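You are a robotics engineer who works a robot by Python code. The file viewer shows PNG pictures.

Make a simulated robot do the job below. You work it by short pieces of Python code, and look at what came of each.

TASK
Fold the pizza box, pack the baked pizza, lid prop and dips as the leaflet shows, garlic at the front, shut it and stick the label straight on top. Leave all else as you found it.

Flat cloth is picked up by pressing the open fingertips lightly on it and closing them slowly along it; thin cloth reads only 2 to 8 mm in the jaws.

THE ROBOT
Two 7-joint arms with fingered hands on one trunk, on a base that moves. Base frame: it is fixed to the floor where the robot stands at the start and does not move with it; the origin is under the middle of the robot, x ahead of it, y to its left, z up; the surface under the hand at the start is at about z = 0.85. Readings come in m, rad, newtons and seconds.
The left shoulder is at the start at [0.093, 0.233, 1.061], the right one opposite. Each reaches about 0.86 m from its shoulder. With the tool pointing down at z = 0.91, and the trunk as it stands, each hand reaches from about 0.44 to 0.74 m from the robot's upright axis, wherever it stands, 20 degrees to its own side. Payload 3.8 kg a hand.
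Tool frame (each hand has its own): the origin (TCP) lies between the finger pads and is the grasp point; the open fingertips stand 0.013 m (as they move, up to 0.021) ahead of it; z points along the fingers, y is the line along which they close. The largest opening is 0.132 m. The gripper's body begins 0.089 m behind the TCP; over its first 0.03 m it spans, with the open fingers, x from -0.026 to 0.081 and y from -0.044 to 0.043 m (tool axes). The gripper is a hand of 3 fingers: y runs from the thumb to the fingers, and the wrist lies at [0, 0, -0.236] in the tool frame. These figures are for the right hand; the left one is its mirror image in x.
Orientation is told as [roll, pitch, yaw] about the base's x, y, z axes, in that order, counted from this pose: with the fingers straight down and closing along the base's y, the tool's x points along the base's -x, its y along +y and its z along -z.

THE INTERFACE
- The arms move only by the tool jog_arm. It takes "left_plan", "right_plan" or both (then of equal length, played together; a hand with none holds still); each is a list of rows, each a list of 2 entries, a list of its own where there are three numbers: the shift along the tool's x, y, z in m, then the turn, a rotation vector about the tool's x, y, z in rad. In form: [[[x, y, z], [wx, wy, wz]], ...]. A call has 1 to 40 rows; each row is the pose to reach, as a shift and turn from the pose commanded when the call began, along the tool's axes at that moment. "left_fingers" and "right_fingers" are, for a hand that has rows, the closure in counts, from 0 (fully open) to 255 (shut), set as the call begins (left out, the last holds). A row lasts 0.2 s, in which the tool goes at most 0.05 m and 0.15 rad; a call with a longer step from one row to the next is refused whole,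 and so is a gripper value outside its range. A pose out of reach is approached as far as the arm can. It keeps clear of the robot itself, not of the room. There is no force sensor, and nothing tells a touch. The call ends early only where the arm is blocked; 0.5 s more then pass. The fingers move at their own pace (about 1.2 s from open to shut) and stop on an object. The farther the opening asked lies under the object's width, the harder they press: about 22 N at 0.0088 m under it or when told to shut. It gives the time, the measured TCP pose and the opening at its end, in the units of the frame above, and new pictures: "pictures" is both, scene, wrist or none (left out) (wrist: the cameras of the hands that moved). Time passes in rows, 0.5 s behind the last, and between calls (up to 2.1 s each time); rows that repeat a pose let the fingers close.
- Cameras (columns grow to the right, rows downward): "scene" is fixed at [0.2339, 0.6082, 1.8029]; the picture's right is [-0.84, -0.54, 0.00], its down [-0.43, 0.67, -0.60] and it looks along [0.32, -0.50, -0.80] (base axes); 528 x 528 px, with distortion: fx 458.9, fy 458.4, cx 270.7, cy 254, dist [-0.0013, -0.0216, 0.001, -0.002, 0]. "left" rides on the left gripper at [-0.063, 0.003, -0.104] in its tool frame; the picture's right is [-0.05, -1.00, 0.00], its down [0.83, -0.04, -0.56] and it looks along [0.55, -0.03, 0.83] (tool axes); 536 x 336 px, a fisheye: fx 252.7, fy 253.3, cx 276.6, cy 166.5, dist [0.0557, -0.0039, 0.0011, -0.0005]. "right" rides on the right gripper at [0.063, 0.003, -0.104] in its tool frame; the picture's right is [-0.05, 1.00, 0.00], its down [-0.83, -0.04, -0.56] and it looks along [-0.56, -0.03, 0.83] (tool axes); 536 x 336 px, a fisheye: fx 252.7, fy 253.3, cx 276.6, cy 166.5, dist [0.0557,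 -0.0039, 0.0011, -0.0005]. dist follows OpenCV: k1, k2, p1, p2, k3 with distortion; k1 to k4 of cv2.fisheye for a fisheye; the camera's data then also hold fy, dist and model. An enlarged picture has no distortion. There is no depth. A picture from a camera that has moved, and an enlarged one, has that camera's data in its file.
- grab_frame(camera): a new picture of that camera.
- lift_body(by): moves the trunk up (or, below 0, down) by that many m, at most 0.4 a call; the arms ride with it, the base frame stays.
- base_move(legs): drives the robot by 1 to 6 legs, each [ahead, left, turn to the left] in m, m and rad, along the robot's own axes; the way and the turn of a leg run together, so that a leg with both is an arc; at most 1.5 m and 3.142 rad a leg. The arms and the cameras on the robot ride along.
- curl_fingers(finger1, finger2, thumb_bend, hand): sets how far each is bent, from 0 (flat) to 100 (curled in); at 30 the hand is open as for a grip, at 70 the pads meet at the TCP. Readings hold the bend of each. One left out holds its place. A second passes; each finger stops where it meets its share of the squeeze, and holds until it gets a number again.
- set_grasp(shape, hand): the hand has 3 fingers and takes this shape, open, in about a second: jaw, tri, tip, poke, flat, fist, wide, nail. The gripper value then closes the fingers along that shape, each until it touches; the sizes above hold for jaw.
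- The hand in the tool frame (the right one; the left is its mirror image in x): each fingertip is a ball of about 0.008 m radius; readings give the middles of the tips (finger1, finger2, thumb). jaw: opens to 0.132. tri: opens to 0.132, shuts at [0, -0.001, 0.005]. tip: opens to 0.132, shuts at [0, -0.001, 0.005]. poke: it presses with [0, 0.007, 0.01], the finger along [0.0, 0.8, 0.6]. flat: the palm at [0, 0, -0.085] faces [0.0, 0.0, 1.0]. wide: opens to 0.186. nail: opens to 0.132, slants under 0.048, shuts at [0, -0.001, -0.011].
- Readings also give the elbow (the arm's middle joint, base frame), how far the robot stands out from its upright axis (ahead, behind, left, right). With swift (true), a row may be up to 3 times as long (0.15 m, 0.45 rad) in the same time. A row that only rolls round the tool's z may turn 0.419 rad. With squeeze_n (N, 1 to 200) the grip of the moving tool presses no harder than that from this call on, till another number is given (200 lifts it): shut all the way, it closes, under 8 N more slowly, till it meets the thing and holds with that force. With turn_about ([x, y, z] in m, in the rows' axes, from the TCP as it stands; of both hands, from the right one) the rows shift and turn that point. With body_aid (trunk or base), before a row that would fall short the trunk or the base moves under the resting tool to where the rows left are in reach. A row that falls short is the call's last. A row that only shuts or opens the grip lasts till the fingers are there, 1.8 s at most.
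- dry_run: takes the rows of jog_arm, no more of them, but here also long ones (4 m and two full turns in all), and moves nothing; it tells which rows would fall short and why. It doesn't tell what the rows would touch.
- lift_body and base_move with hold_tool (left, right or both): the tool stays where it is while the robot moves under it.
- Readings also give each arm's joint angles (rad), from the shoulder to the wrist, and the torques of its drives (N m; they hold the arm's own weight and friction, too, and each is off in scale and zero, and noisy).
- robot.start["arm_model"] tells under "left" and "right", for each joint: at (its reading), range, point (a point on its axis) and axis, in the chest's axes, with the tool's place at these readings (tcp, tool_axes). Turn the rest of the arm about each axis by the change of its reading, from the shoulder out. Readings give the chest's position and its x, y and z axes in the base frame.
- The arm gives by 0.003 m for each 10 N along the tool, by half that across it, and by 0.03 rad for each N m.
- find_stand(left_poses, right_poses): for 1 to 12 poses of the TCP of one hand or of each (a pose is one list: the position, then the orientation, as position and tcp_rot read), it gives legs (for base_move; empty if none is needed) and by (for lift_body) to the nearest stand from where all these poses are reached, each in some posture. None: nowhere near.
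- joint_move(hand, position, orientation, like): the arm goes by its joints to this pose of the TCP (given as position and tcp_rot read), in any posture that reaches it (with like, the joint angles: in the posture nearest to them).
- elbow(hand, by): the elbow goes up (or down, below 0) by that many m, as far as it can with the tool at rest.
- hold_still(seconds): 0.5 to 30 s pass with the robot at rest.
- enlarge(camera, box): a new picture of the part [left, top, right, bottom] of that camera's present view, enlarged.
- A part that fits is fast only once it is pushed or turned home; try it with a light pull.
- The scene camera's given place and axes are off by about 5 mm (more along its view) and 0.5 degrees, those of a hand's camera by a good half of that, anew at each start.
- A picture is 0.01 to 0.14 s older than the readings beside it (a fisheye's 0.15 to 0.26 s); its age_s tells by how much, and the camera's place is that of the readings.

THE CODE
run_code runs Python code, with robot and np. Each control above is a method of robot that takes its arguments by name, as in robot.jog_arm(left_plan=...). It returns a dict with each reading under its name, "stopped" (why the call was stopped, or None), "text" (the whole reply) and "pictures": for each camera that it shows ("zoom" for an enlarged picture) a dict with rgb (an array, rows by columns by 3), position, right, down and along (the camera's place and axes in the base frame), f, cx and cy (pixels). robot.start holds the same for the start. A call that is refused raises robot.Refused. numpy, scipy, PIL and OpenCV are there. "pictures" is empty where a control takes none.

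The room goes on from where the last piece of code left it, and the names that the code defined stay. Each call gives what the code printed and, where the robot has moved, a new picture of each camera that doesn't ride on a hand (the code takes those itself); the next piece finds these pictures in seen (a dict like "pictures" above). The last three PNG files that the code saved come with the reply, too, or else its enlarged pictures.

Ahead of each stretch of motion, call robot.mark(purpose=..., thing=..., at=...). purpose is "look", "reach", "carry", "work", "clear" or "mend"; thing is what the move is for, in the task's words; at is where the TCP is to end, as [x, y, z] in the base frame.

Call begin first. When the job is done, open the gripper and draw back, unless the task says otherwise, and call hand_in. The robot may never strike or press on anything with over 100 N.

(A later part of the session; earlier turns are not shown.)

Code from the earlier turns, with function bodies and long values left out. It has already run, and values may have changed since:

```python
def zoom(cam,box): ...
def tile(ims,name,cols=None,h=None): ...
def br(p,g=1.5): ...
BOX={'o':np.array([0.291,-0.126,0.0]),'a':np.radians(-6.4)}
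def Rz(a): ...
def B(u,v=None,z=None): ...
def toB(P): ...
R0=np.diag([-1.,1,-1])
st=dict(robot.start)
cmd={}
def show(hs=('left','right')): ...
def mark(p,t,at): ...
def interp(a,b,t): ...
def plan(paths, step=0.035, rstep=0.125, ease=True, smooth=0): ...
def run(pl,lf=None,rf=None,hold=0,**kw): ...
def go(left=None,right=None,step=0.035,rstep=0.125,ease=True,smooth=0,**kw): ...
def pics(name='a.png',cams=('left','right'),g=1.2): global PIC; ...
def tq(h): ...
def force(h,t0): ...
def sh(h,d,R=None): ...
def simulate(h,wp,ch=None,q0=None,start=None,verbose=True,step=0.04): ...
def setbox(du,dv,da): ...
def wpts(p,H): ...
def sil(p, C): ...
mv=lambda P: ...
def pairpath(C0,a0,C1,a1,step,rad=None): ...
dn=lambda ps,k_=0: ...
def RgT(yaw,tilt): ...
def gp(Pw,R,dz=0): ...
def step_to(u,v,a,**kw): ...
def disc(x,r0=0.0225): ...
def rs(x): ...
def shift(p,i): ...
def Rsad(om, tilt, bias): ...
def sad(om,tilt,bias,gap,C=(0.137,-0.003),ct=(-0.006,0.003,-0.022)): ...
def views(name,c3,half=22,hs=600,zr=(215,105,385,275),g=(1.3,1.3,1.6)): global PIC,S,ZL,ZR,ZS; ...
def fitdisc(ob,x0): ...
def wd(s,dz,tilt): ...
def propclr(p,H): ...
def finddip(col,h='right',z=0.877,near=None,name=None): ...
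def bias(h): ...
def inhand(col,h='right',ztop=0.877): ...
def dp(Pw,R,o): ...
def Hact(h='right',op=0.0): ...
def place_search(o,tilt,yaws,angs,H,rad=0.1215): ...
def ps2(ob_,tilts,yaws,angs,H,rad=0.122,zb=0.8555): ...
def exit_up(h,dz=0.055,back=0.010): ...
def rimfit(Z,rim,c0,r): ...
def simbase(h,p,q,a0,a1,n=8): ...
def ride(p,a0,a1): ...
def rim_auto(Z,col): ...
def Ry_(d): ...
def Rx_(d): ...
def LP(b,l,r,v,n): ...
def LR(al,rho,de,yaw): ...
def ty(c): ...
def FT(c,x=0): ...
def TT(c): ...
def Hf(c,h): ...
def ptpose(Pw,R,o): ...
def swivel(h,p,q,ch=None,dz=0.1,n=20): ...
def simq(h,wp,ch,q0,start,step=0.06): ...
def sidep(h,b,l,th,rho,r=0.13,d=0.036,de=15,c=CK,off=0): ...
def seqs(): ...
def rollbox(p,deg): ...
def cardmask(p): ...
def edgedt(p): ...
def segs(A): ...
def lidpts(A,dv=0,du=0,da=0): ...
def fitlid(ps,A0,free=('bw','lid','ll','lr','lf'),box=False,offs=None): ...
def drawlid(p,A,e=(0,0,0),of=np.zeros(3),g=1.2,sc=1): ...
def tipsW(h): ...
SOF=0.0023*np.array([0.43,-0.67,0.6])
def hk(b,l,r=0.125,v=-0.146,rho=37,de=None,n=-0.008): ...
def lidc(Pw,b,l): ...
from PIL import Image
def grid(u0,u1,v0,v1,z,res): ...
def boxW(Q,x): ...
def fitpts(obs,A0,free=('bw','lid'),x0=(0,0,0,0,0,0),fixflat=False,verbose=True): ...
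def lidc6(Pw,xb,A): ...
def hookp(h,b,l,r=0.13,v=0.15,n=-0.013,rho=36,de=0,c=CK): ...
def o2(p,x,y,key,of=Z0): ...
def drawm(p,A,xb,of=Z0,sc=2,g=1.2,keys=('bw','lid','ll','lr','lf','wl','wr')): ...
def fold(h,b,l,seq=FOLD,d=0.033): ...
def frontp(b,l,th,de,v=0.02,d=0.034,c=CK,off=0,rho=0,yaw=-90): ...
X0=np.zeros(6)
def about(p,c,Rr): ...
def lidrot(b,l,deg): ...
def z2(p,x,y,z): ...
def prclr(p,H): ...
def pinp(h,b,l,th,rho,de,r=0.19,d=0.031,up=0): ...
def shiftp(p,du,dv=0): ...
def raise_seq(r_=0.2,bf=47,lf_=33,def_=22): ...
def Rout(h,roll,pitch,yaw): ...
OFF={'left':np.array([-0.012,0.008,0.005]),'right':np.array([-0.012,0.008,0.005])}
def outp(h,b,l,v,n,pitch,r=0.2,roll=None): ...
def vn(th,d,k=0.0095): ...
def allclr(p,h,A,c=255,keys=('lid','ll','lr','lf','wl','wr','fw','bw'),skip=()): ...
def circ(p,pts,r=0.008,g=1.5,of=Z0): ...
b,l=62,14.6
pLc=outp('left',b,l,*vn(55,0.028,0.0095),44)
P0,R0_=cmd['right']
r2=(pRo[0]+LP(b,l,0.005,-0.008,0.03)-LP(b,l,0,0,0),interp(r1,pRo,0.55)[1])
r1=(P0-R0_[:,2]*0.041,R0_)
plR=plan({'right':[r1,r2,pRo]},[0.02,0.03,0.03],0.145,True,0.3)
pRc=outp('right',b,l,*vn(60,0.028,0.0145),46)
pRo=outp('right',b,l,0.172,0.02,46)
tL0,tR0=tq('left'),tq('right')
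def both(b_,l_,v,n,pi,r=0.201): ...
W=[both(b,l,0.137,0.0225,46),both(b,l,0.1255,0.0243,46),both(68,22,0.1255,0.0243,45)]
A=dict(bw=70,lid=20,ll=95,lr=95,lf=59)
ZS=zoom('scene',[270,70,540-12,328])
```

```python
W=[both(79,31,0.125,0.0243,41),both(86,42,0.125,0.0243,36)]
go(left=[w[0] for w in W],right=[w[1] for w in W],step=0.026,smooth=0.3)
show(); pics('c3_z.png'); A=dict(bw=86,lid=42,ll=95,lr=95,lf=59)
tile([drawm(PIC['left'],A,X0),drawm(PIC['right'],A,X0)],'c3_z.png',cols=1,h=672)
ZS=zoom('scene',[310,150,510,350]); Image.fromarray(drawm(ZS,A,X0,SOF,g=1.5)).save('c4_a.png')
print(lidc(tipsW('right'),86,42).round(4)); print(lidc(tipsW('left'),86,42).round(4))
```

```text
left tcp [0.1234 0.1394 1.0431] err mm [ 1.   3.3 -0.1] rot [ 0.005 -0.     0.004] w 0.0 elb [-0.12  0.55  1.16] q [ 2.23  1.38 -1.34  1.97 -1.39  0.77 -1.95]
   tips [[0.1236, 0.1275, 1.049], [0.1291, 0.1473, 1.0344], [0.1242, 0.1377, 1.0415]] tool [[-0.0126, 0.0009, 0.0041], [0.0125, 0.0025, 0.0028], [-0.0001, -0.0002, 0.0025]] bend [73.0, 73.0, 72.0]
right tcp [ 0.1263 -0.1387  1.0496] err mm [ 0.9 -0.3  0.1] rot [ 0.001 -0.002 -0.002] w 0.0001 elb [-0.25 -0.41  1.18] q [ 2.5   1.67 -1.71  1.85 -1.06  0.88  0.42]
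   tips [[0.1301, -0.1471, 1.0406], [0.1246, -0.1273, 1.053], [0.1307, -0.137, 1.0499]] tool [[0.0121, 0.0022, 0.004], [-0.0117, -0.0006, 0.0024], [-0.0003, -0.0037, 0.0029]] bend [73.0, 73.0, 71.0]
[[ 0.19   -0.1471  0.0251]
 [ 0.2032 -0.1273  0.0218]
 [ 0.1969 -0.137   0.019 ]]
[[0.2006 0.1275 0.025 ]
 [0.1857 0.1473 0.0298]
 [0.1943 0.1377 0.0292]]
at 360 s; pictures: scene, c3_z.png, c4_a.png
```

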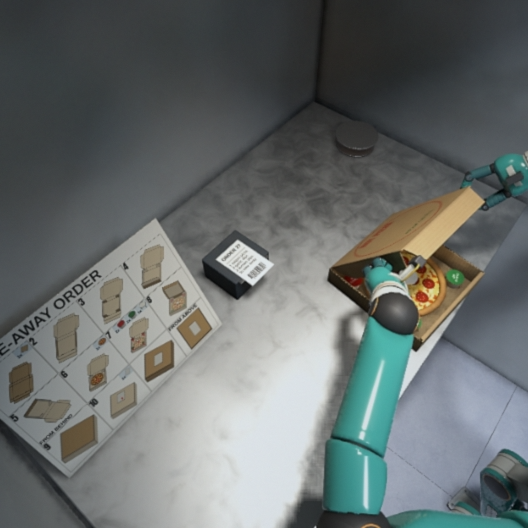

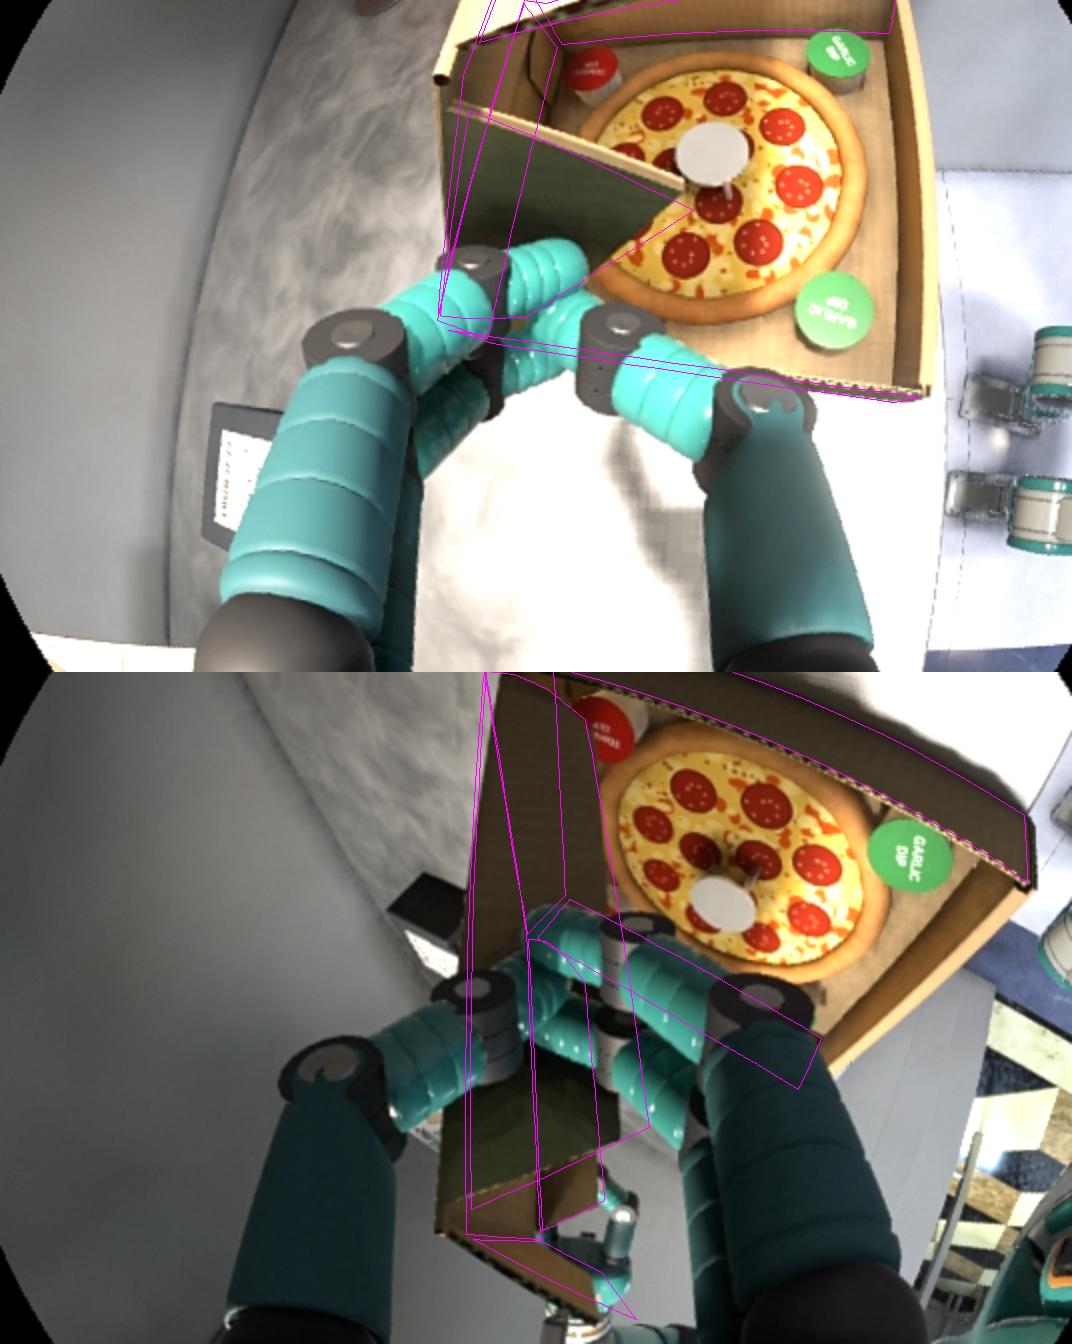

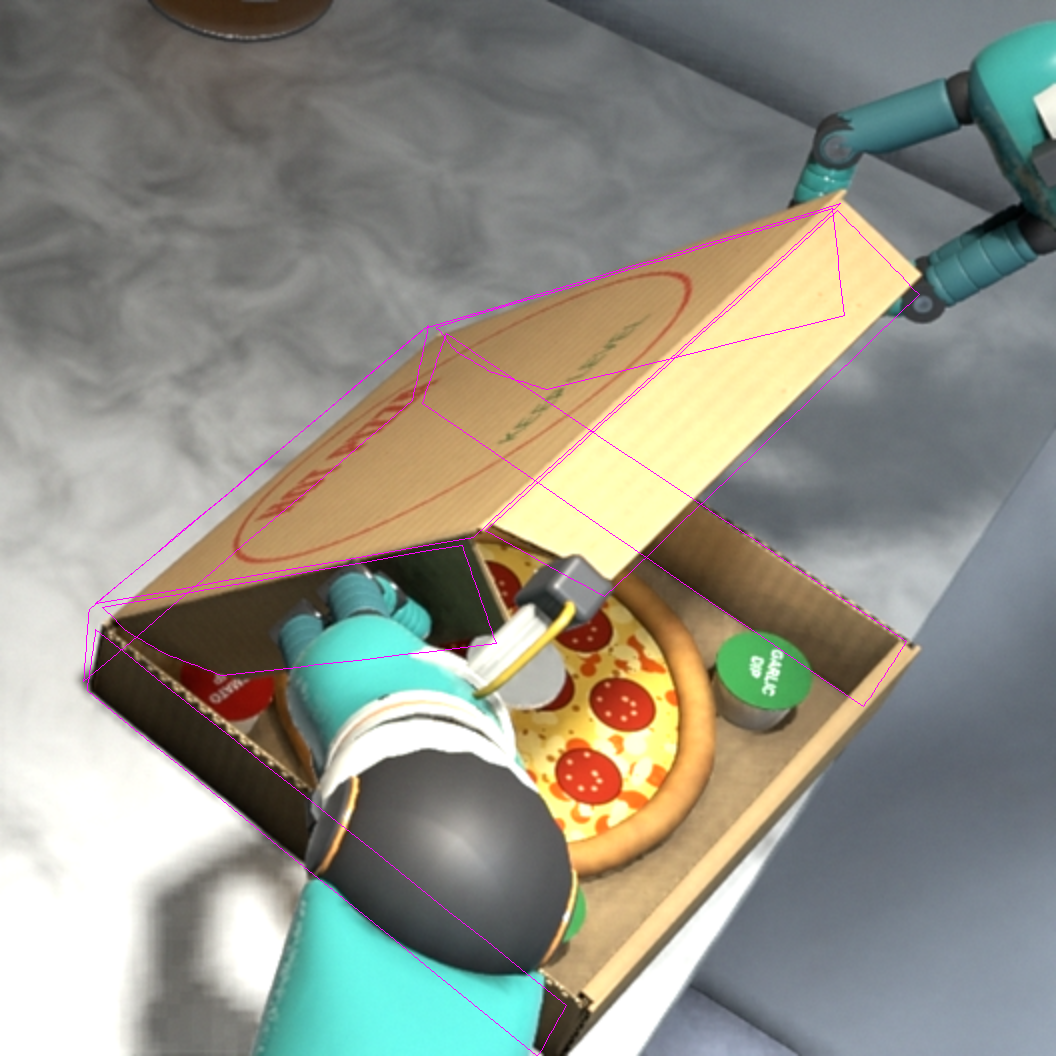

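```python
L_,R_=PIC['left'],PIC['right']
obs=[o2(L_,440,79,('lid',2)),o2(L_,684,187,('ll',4)),o2(L_,927,392,((0,0.129,0.906),0)),o2(R_,440,560,('lid',1)),o2(R_,617,471,('lr',4)),o2(R_,1033,214,((0,-0.129,0.906),0))]
obs+=[o2(ZS,*a,k_,SOF) for a,k_ in (((481,531),('lid',2)),((843,190),('lid',1)),((922,276),('lf',1)),((108,613),('bw',2)),((103,628),('wl',2)),((918,650),((0,-0.129,0.906),0)),((588,1003),((0,0.129,0.906),0)))]
xb,A=fitpts(obs,dict(bw=90,lid=36,lr=98,ll=98,lf=59),free=('bw','lid','lr','ll','lf'),fixflat=True)
print(lidc6(tipsW('right'),xb,A)[0].round(4)); print(lidc6(tipsW('left'),xb,A)[0].round(4))
Za=zoom('scene',[320,250,385,315]); Zb=zoom('right',[225,0,345,100]); tile([drawm(Za,A,xb,SOF,sc=1,g=2.2),br(Za,2.5),br(Zb,2.5)],'c4_b.png',h=528)
```

```text
du,dv,yaw,pitch,roll,dz [-2.4 -2.7  0.2 -0.  -0.  -0. ] {'bw': 86.3, 'lid': 40.3, 'lr': 114.1, 'll': 95.6, 'lf': 56.8}
[4.3 0.9 2.  2.3 1.2 1.6 3.3 1.1 0.4 5.5 1.4 3.5 2.6]
[[ 0.1881 -0.145   0.0281]
 [ 0.2013 -0.1252  0.0251]
 [ 0.1952 -0.1349  0.0221]]
[[0.1981 0.1297 0.0274]
 [0.183  0.1494 0.0317]
 [0.1916 0.1398 0.0313]]
at 360 s; pictures: c4_b.png
```

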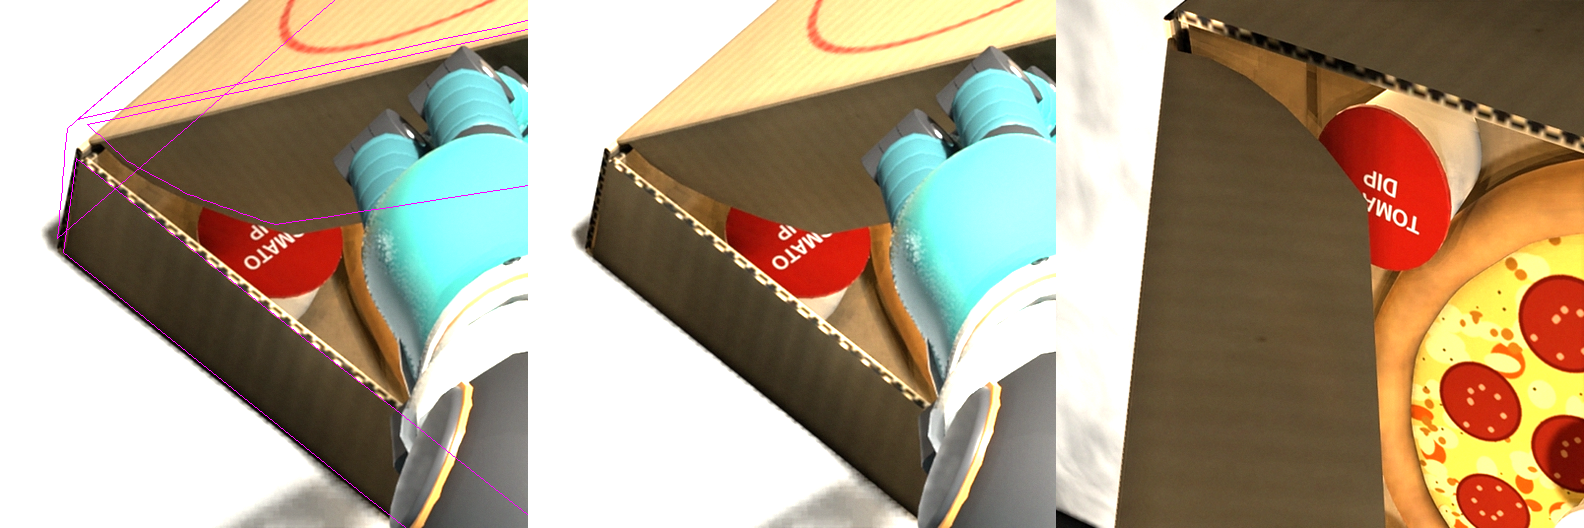

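```python
setbox(-0.0024,-0.0022,0)
def cpt(h): P,R=cmd[h]; return P+R@OFF[h]
cl,cr=lidc(cpt('left'),91,35),lidc(cpt('right'),91,35); print(cl.round(4),cr.round(4))
def both2(l_,pi,dv=0,b_=91): return outp('left',b_,l_,cl[1]+dv*0.3,cl[2],pi-2,r=cl[0]),outp('right',b_,l_,-cr[1]+dv,cr[2],pi,r=cr[0])
W=[both2(45,33,0.001),both2(55,30,0.002),both2(66,26,0.003),both2(76,22,0.003)]
print(simq('right',[w[1] for w in W],None,st['right_joint angles'],cmd['right'])[1],allclr(W[-1][0],'left',dict(bw=91,lid=76,ll=95,lr=95,lf=59),keys=('wl','fw','lf')))
go(left=[w[0] for w in W],right=[w[1] for w in W],step=0.02,smooth=0.3)
show(); pics('c4_c.png'); A=dict(bw=91,lid=75,ll=95,lr=95,lf=59)
tile([drawm(PIC['left'],A,X0),drawm(PIC['right'],A,X0)],'c4_c.png',cols=1,h=672)
ZS=zoom('scene',[315,180,515,380]); Image.fromarray(drawm(ZS,A,X0,SOF,g=1.3)).save('c4_d.png')
```

```text
box T [-0.1266  0.0549  0.    ] angle rel table -0.124
[0.1957 0.1272 0.0256] [ 0.1977 -0.1228  0.0256]
(-0.331, 0.0, 0.48, 1.94) {'wl': 0.0016}
left tcp [0.0633 0.141  0.9192] err mm [ 0.8  1.8 -0.4] rot [-0.    -0.001  0.004] w 0.0 elb [-0.12  0.56  1.13] q [ 2.08  1.4  -1.49  2.15 -1.46  0.63 -1.8 ]
   tips [[0.0639, 0.1307, 0.925], [0.0667, 0.1488, 0.9093], [0.0623, 0.1399, 0.9179]] tool [[-0.0115, 0.0001, 0.0028], [0.0125, 0.0025, 0.0028], [0.0, -0.0014, 0.0014]] bend [73.0, 73.0, 72.0]
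right tcp [ 0.0656 -0.1413  0.9238] err mm [-0.2 -2.2  0.3] rot [-0.    -0.    -0.002] w 0.0001 elb [-0.26 -0.42  1.16] q [ 2.33  1.73 -1.81  2.03 -1.07  0.81  0.45]
   tips [[0.0671, -0.1498, 0.9142], [0.0647, -0.13, 0.9275], [0.0699, -0.1396, 0.923]] tool [[0.0121, 0.0022, 0.004], [-0.0117, -0.0006, 0.0024], [-0.0003, -0.0037, 0.0029]] bend [73.0, 73.0, 71.0]
at 363 s; pictures: scene, c4_c.png, c4_d.png
```

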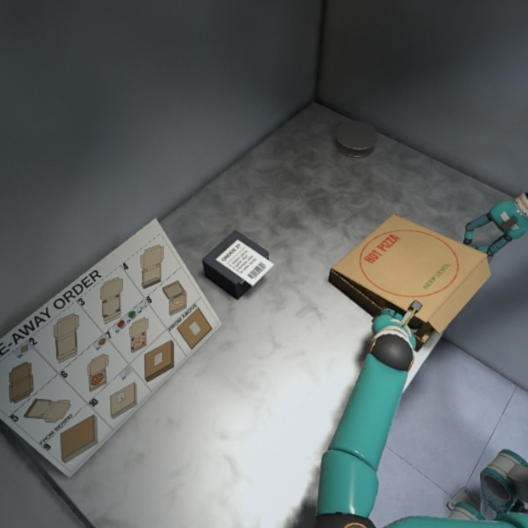

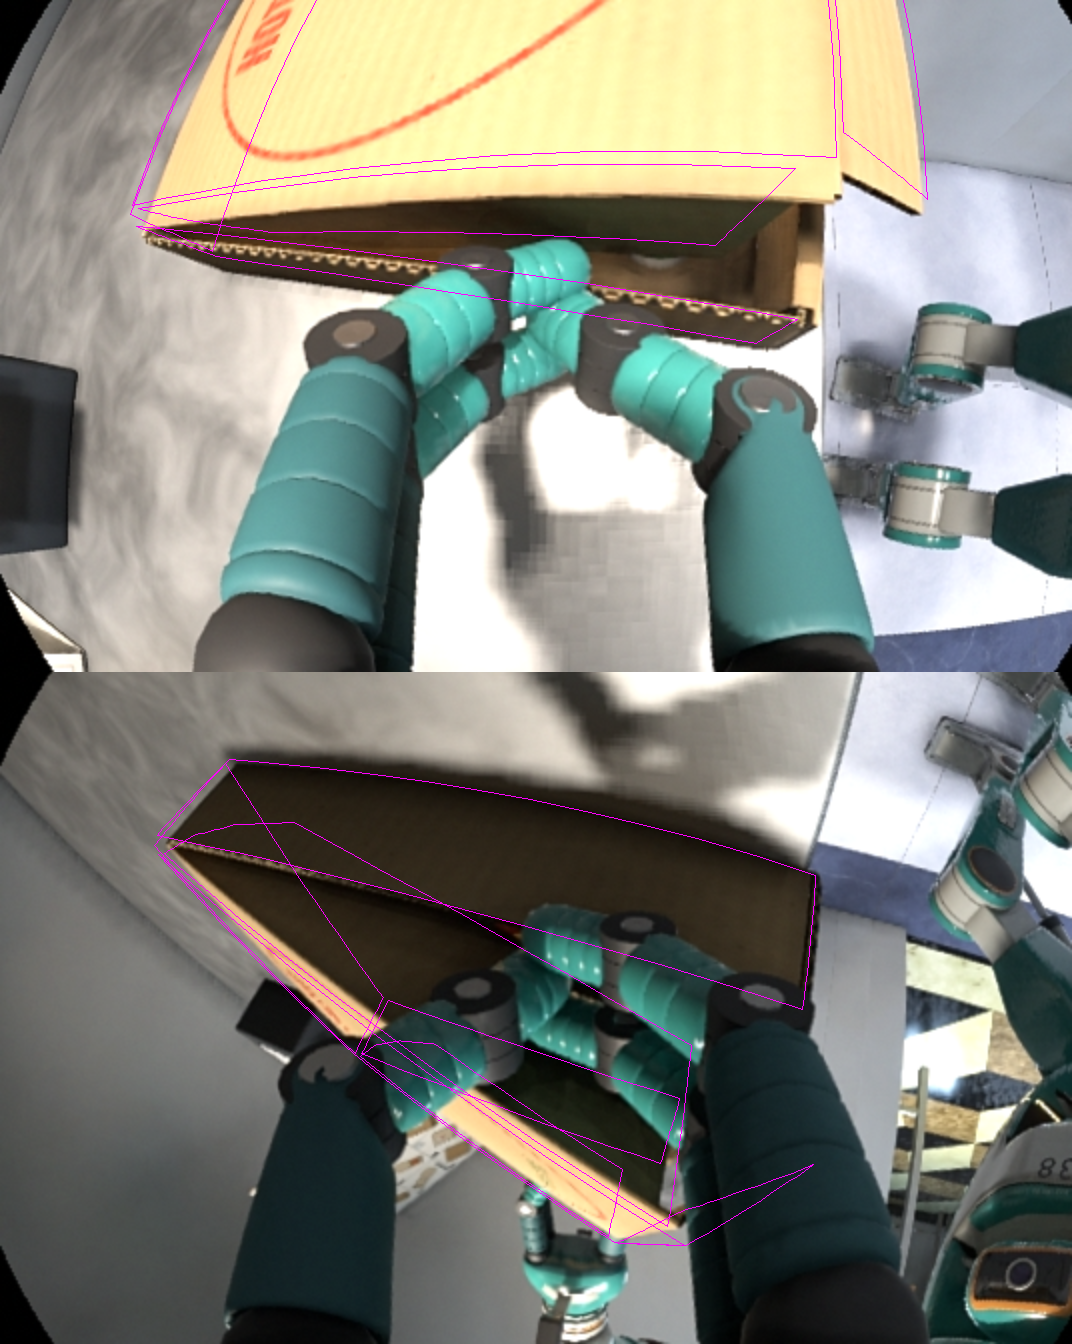

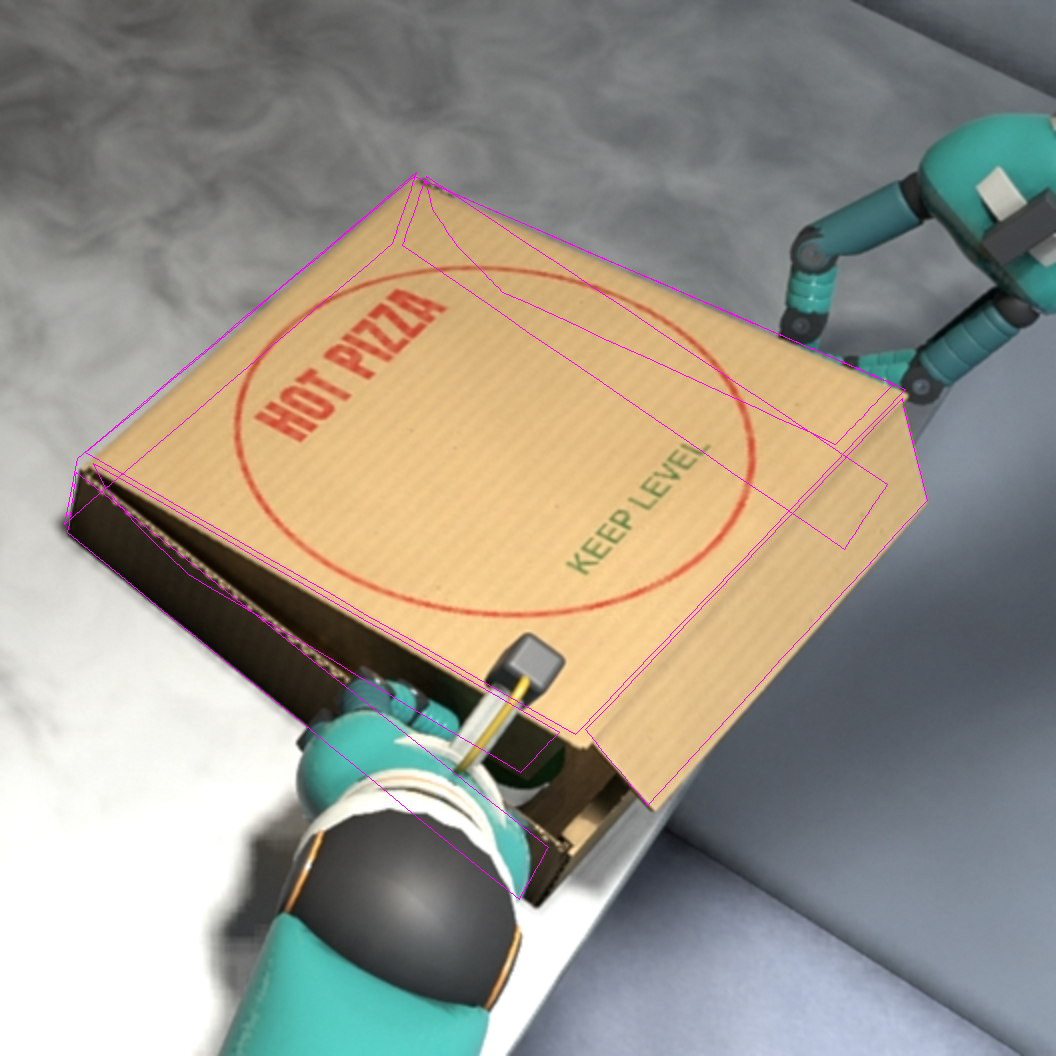

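```python
mark('clear','lid side flaps',sh('right',[0,-0.02,0.01])[0])
go(left=[sh('left',[0,0.008,0.001]),sh('left',[0,0.022,0.014])],right=[sh('right',[0,-0.008,0.001]),sh('right',[0,-0.02,0.016])],step=[0.005,0.016],ease=False)
pics('c4_e.png'); A=dict(bw=91,lid=76,ll=89,lr=89,lf=59)
tile([drawm(PIC['left'],A,X0),drawm(PIC['right'],A,X0)],'c4_e.png',cols=1,h=672)
ZS=zoom('scene',[315,180,515,380]); Image.fromarray(drawm(ZS,A,X0,SOF,g=1.3)).save('c4_f.png')
```

```text
at 364 s; pictures: scene, c4_e.png, c4_f.png
```

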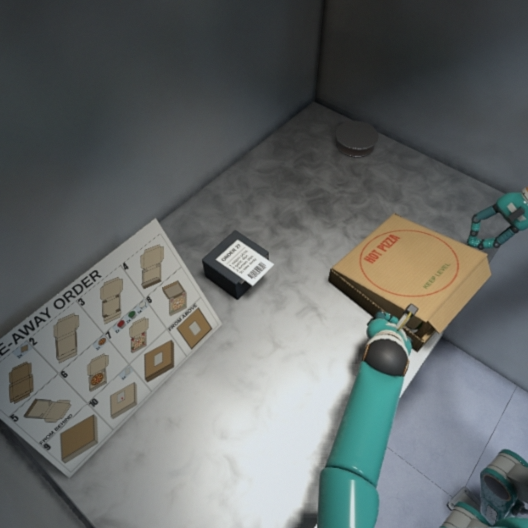

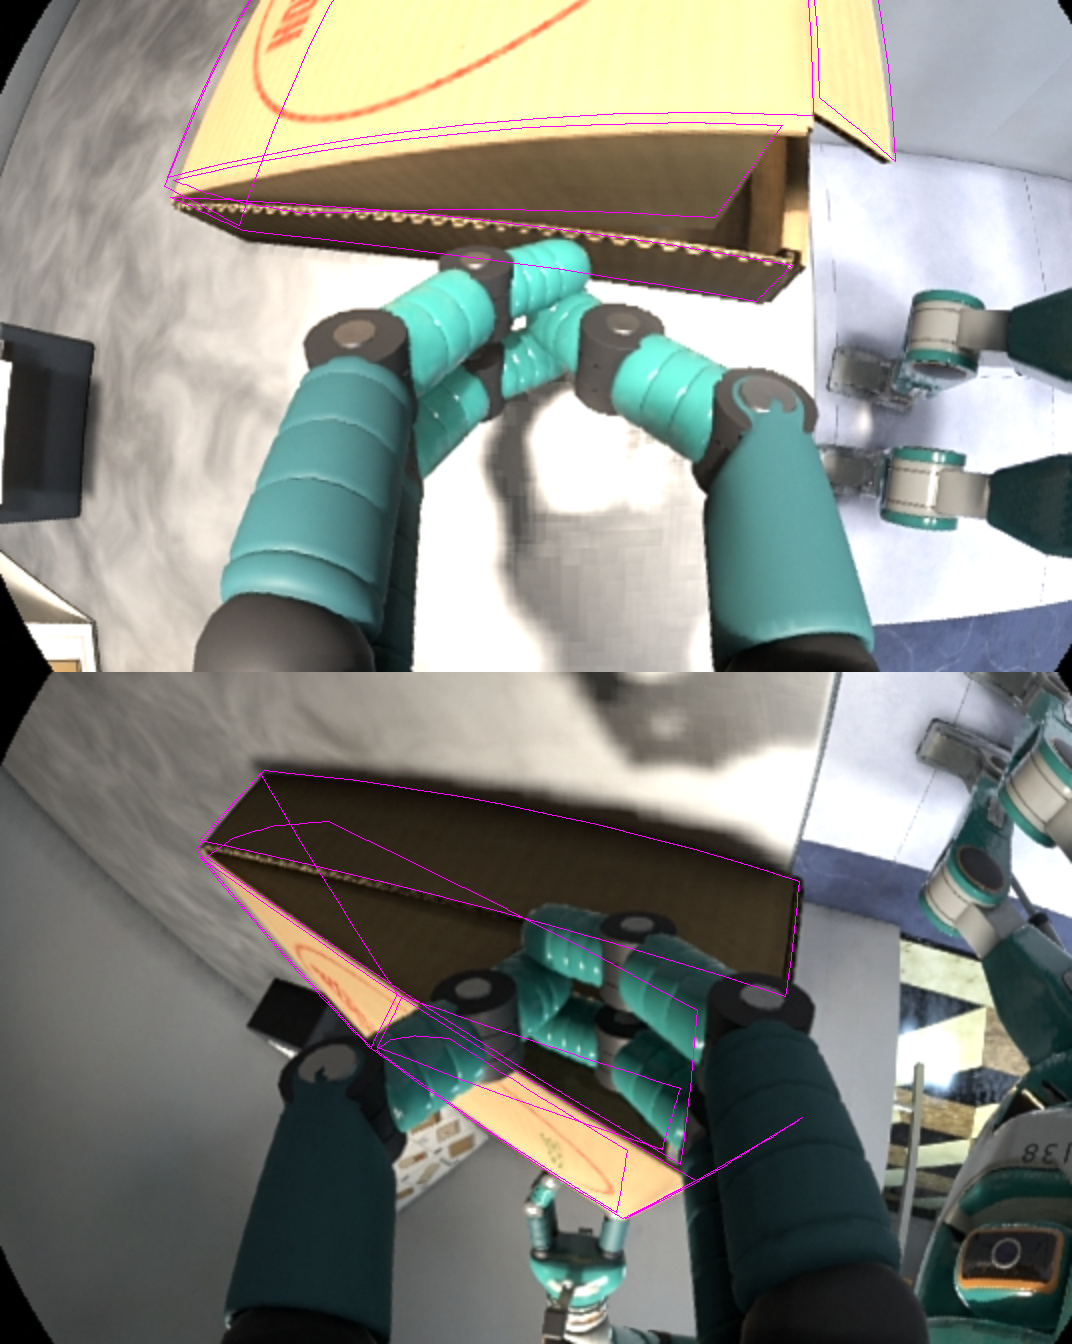

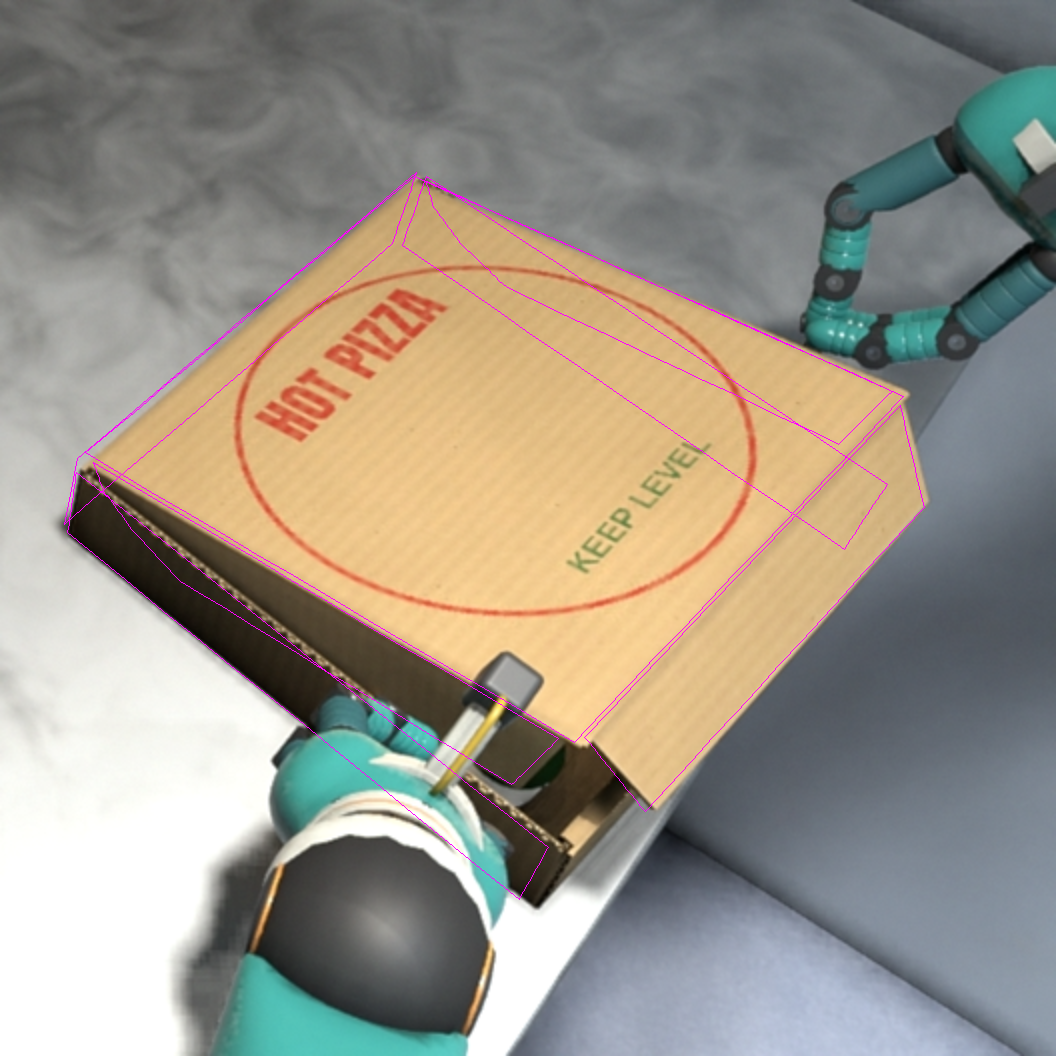

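```python
CT=198; VT=0.012
def tuckp(l_,th,d,pitch,du=0,gap=0,b_=91):
    t=np.radians(th); k=0.0095+gap
    R=Rz(BOX['a'])@Ry_(-pitch)@Rz(-np.pi/2)@R0
    return shiftp(ptpose(LP(b_,l_,0.254+d*np.cos(t)+k*np.sin(t),VT,d*np.sin(t)-k*np.cos(t)),R,TT(CT)),du)
for l_,th,d,pi in ((76,59,0.029,33),(76,80,0.026,33),(76,103,0.022,32),(80.5,103,0.022,34)):
    p=tuckp(l_,th,d,pi); print(l_,th,lidc(wpts(p,np.array([FT(CT),TT(CT)])),91,l_).round(4).tolist(),toB(wpts(p,np.array([TT(CT)]))).round(4))
Rb=Rz(BOX['a'])@Ry_(-18)@Rz(np.pi)@R0
def backp(du,z=0.899): return ptpose(B(0.262+0.0015+0.008+0.003+du,VT,z),Rb,OFF['right'])
A=dict(bw=91,lid=76,ll=89,lr=89,lf=59)
preL=tuckp(76,59,0.029,33,gap=0.014); preR=backp(0.016,0.925)
wL=[(B(0.05,0.165,0.985),interp(cmd['left'],preL,0.3)[1]),(preL[0]+Rz(BOX['a'])@[-0.005,0.05,0.025],interp(cmd['left'],preL,0.8)[1]),preL]
wR=[(B(0.11,-0.165,0.975),interp(cmd['right'],preR,0.25)[1]),(B(0.24,-0.06,0.965),interp(cmd['right'],preR,0.75)[1]),preR]
pl=plan({'left':wL,'right':wR},[0.035,0.04,0.03],0.145,True,0.5)
for a,c_ in zip(pl['left'],pl['right']): print(allclr(a,'left',A,c=CT),allclr(c_,'right',A))
simulate('right',wR+[backp(0.016)]); q=simulate('left',wL+[tuckp(76,103,0.022,32,0.016),tuckp(80.5,103,0.022,34,0.016)])
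```

```text
76 59 [[0.2444, 0.012, -0.0125], [0.2771, 0.012, 0.02]] [[-0.0124  0.012   0.9494]]
76 80 [[0.2352, 0.012, -0.0085], [0.2679, 0.012, 0.024]] [[-0.0044  0.012   0.9434]]
76 103 [[0.225, 0.012, -0.0083], [0.2583, 0.012, 0.0236]] [[0.0051 0.012  0.9416]]
80.5 103 [[0.2237, 0.012, -0.0068], [0.2583, 0.012, 0.0236]] [[0.0031 0.012  0.9214]]
{} {'lid': 0.0186, 'lr': 0.0146}
{} {'lid': 0.0198, 'lr': 0.0185}
{} {}
{'lid': 0.0189, 'll': 0.0182} {}
{'lid': 0.0046, 'll': 0.0077, 'lf': 0.0083} {'lid': 0.0176, 'lr': 0.0187}
{'lid': 0.0081, 'll': 0.0161, 'lf': 0.0074} {'lid': 0.0193}
{'lid': 0.0172, 'lf': 0.016} {}
{} {}
{} {}
{} {}
{'lid': 0.0168, 'lf': 0.0173} {'lid': 0.0188}
{'lid': 0.0105, 'lf': 0.011} {'lid': 0.0185, 'bw': 0.0187}
{'lid': 0.0073, 'lf': 0.0079} {}
   0 [ 2.39  1.57 -1.72  1.72 -1.    1.13  0.03] elbT [-0.39 -0.31  1.17] wrT [-0.11 -0.21  1.18] e 0.0 0.0
   1 [ 2.38  0.91 -1.71  1.09 -1.17  1.29 -0.61] elbT [-0.23 -0.17  1.18] wrT [ 0.04 -0.06  1.19] e 0.0 0.0
   2 [ 2.31  0.45 -1.73  0.49 -1.25  1.33 -1.09] elbT [-0.19 -0.04  1.13] wrT [0.1  0.04 1.16] e 0.0 0.0
   3 [ 2.28  0.47 -1.74  0.56 -1.27  1.28 -1.05] elbT [-0.18 -0.04  1.12] wrT [0.1  0.04 1.13] e 0.0 0.0
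right min vT -0.325 err 0.0 margin 0.46 elb zmin 1.12
   0 [ 2.3   1.42 -1.43  2.2  -1.45  0.96 -1.69] elbT [-0.19  0.63  1.17] wrT [-0.12  0.33  1.18] e 0.0 0.0
   1 [ 2.62  0.85 -1.49  2.14 -1.56  1.37 -1.2 ] elbT [-0.16  0.45  1.25] wrT [-0.24  0.16  1.2 ] e 0.0 0.0
   2 [ 2.65  0.57 -1.56  1.94 -1.59  1.46 -1.17] elbT [-0.17  0.36  1.25] wrT [-0.26  0.08  1.17] e 0.0 0.0
   3 [ 2.58  0.58 -1.61  1.84 -1.64  1.41 -1.28] elbT [-0.15  0.36  1.23] wrT [-0.21  0.08  1.16] e 0.0 0.0
   4 [ 2.57  0.56 -1.64  1.89 -1.71  1.4  -1.2 ] elbT [-0.15  0.36  1.22] wrT [-0.22  0.08  1.13] e 0.0 0.0
left min vT 0.077 err 0.0 margin 0.29 elb zmin 1.15
at 364 s; pictures: none, as the robot has not moved
```

```python
Rb=Rz(BOX['a'])@Ry_(-20)@Rz(np.pi)@R0; DU=0.012
preL=tuckp(76,59,0.029,33,gap=0.014); preR=backp(DU,0.899)
wL=[(B(0.05,0.172,0.997),interp(cmd['left'],preL,0.3)[1]),(preL[0]+Rz(BOX['a'])@[-0.005,0.05,0.028],interp(cmd['left'],preL,0.8)[1]),(preL[0]+[0,0,0.005],preL[1]),preL]
wR=[(B(0.11,-0.165,0.977),interp(cmd['right'],preR,0.25)[1]),(B(0.245,-0.06,0.963),interp(cmd['right'],preR,0.75)[1]),backp(DU+0.004,0.922),preR]
mark('reach','lid front flap',preL[0])
go(left=wL,right=wR,step=[0.035,0.04,0.035,0.018],rstep=0.145,smooth=0.4,lf=CT)
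show(); pics('c4_g.png')
tile([drawm(PIC['left'],A,X0,keys=('lid','lf','wl','wr','fw')),drawm(PIC['right'],A,X0,keys=('lid','bw','wl','wr'))],'c4_g.png',cols=1,h=672)
```

```text
left tcp [-0.005   0.0125  0.9741] err mm [-0.1  0.5 -1.2] rot [ 0.001 -0.001 -0.002] w 0.0291 elb [-0.08  0.3   1.25] q [ 2.66  0.57 -1.56  1.94 -1.59  1.47 -1.18]
   tips [[0.0167, 0.0002, 0.9821], [0.0173, 0.0249, 0.9824], [-0.0238, 0.0124, 0.9575]] tool [[-0.0122, 0.0226, 0.0051], [0.0125, 0.0232, 0.0052], [-0.0001, -0.0248, 0.0037]] bend [61.0, 61.0, 61.0]
right tcp [0.2948 0.0111 0.9062] err mm [-2.6 -1.9 -1. ] rot [0.    0.    0.003] w 0.0001 elb [-0.05 -0.13  1.14] q [ 2.31  0.56 -1.77  0.76 -1.3   1.22 -0.94]
   tips [[0.3076, 0.009, 0.9066], [0.2853, 0.0105, 0.8985], [0.2959, 0.014, 0.9037]] tool [[0.0121, 0.0022, 0.004], [-0.0116, 0.0006, 0.004], [0.0001, -0.0029, 0.0027]] bend [72.0, 73.0, 71.0]
at 367 s; pictures: scene, c4_g.png
```

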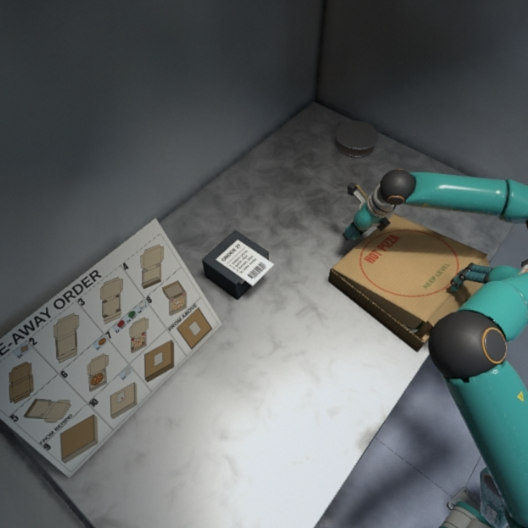

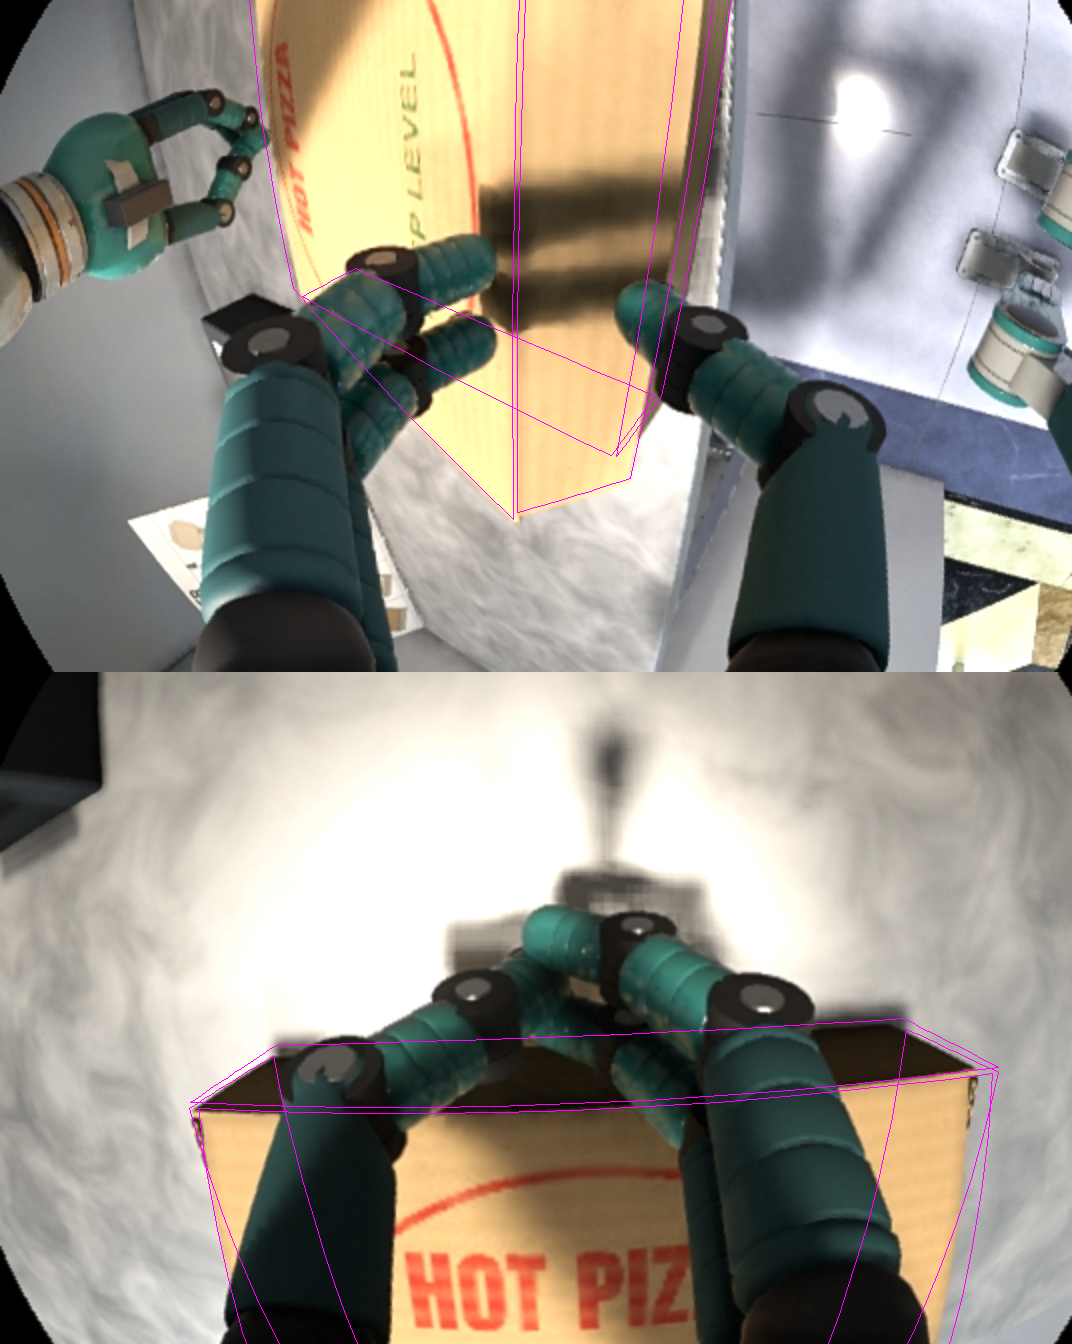

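```python
mark('work','lid front flap',tuckp(80.5,103,0.022,37,0.017)[0])
tL0,tR0=tq('left'),tq('right')
go(left=[tuckp(76,59,0.029,33),tuckp(76,66,0.028,33,0.011),tuckp(76,85,0.025,33.5,0.014),tuckp(76,103,0.022,33.5,0.017)],step=0.011)
show(); pics('c4_h.png'); A=dict(bw=91,lid=76,ll=89,lr=89,lf=103); X1=np.array([13.,0,0,0,0,0])
tile([drawm(PIC['left'],A,X1,keys=('lid','lf','fw')),drawm(PIC['right'],A,X1,keys=('lid','bw'))],'c4_h.png',cols=1,h=672)
ZS=zoom('scene',[315,180,515,380]); Image.fromarray(drawm(ZS,A,X1,SOF,g=1.3,keys=('lid','lf','wl'))).save('c4_i.png'); print(force('left',tL0),force('right',tR0))
```

```text
left tcp [0.0359 0.0123 0.9577] err mm [-3.5  0.3 -0.2] rot [ 0.003 -0.001 -0.004] w 0.0309 elb [-0.06  0.3   1.23] q [ 2.59  0.58 -1.6   1.86 -1.66  1.42 -1.26]
   tips [[0.0576, 0.0, 0.9659], [0.0582, 0.0247, 0.9662], [0.0177, 0.012, 0.9396]] tool [[-0.0122, 0.0226, 0.0051], [0.0125, 0.0232, 0.0052], [-0.0004, -0.0252, 0.005]] bend [61.0, 61.0, 60.0]
right tcp [0.2945 0.0121 0.9089] err mm [-2.9 -0.9  1.7] rot [ 0.002 -0.     0.003] w 0.0001 elb [-0.05 -0.13  1.14] q [ 2.31  0.56 -1.77  0.76 -1.3   1.22 -0.94]
   tips [[0.3073, 0.0099, 0.9093], [0.285, 0.0115, 0.9012], [0.2955, 0.015, 0.9064]] tool [[0.0121, 0.0022, 0.004], [-0.0116, 0.0006, 0.004], [0.0001, -0.0029, 0.0027]] bend [72.0, 73.0, 71.0]
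[-2.5  0.4 -1.1] [ 3.2 -0.7  1. ]
at 369 s; pictures: scene, c4_h.png, c4_i.png
```

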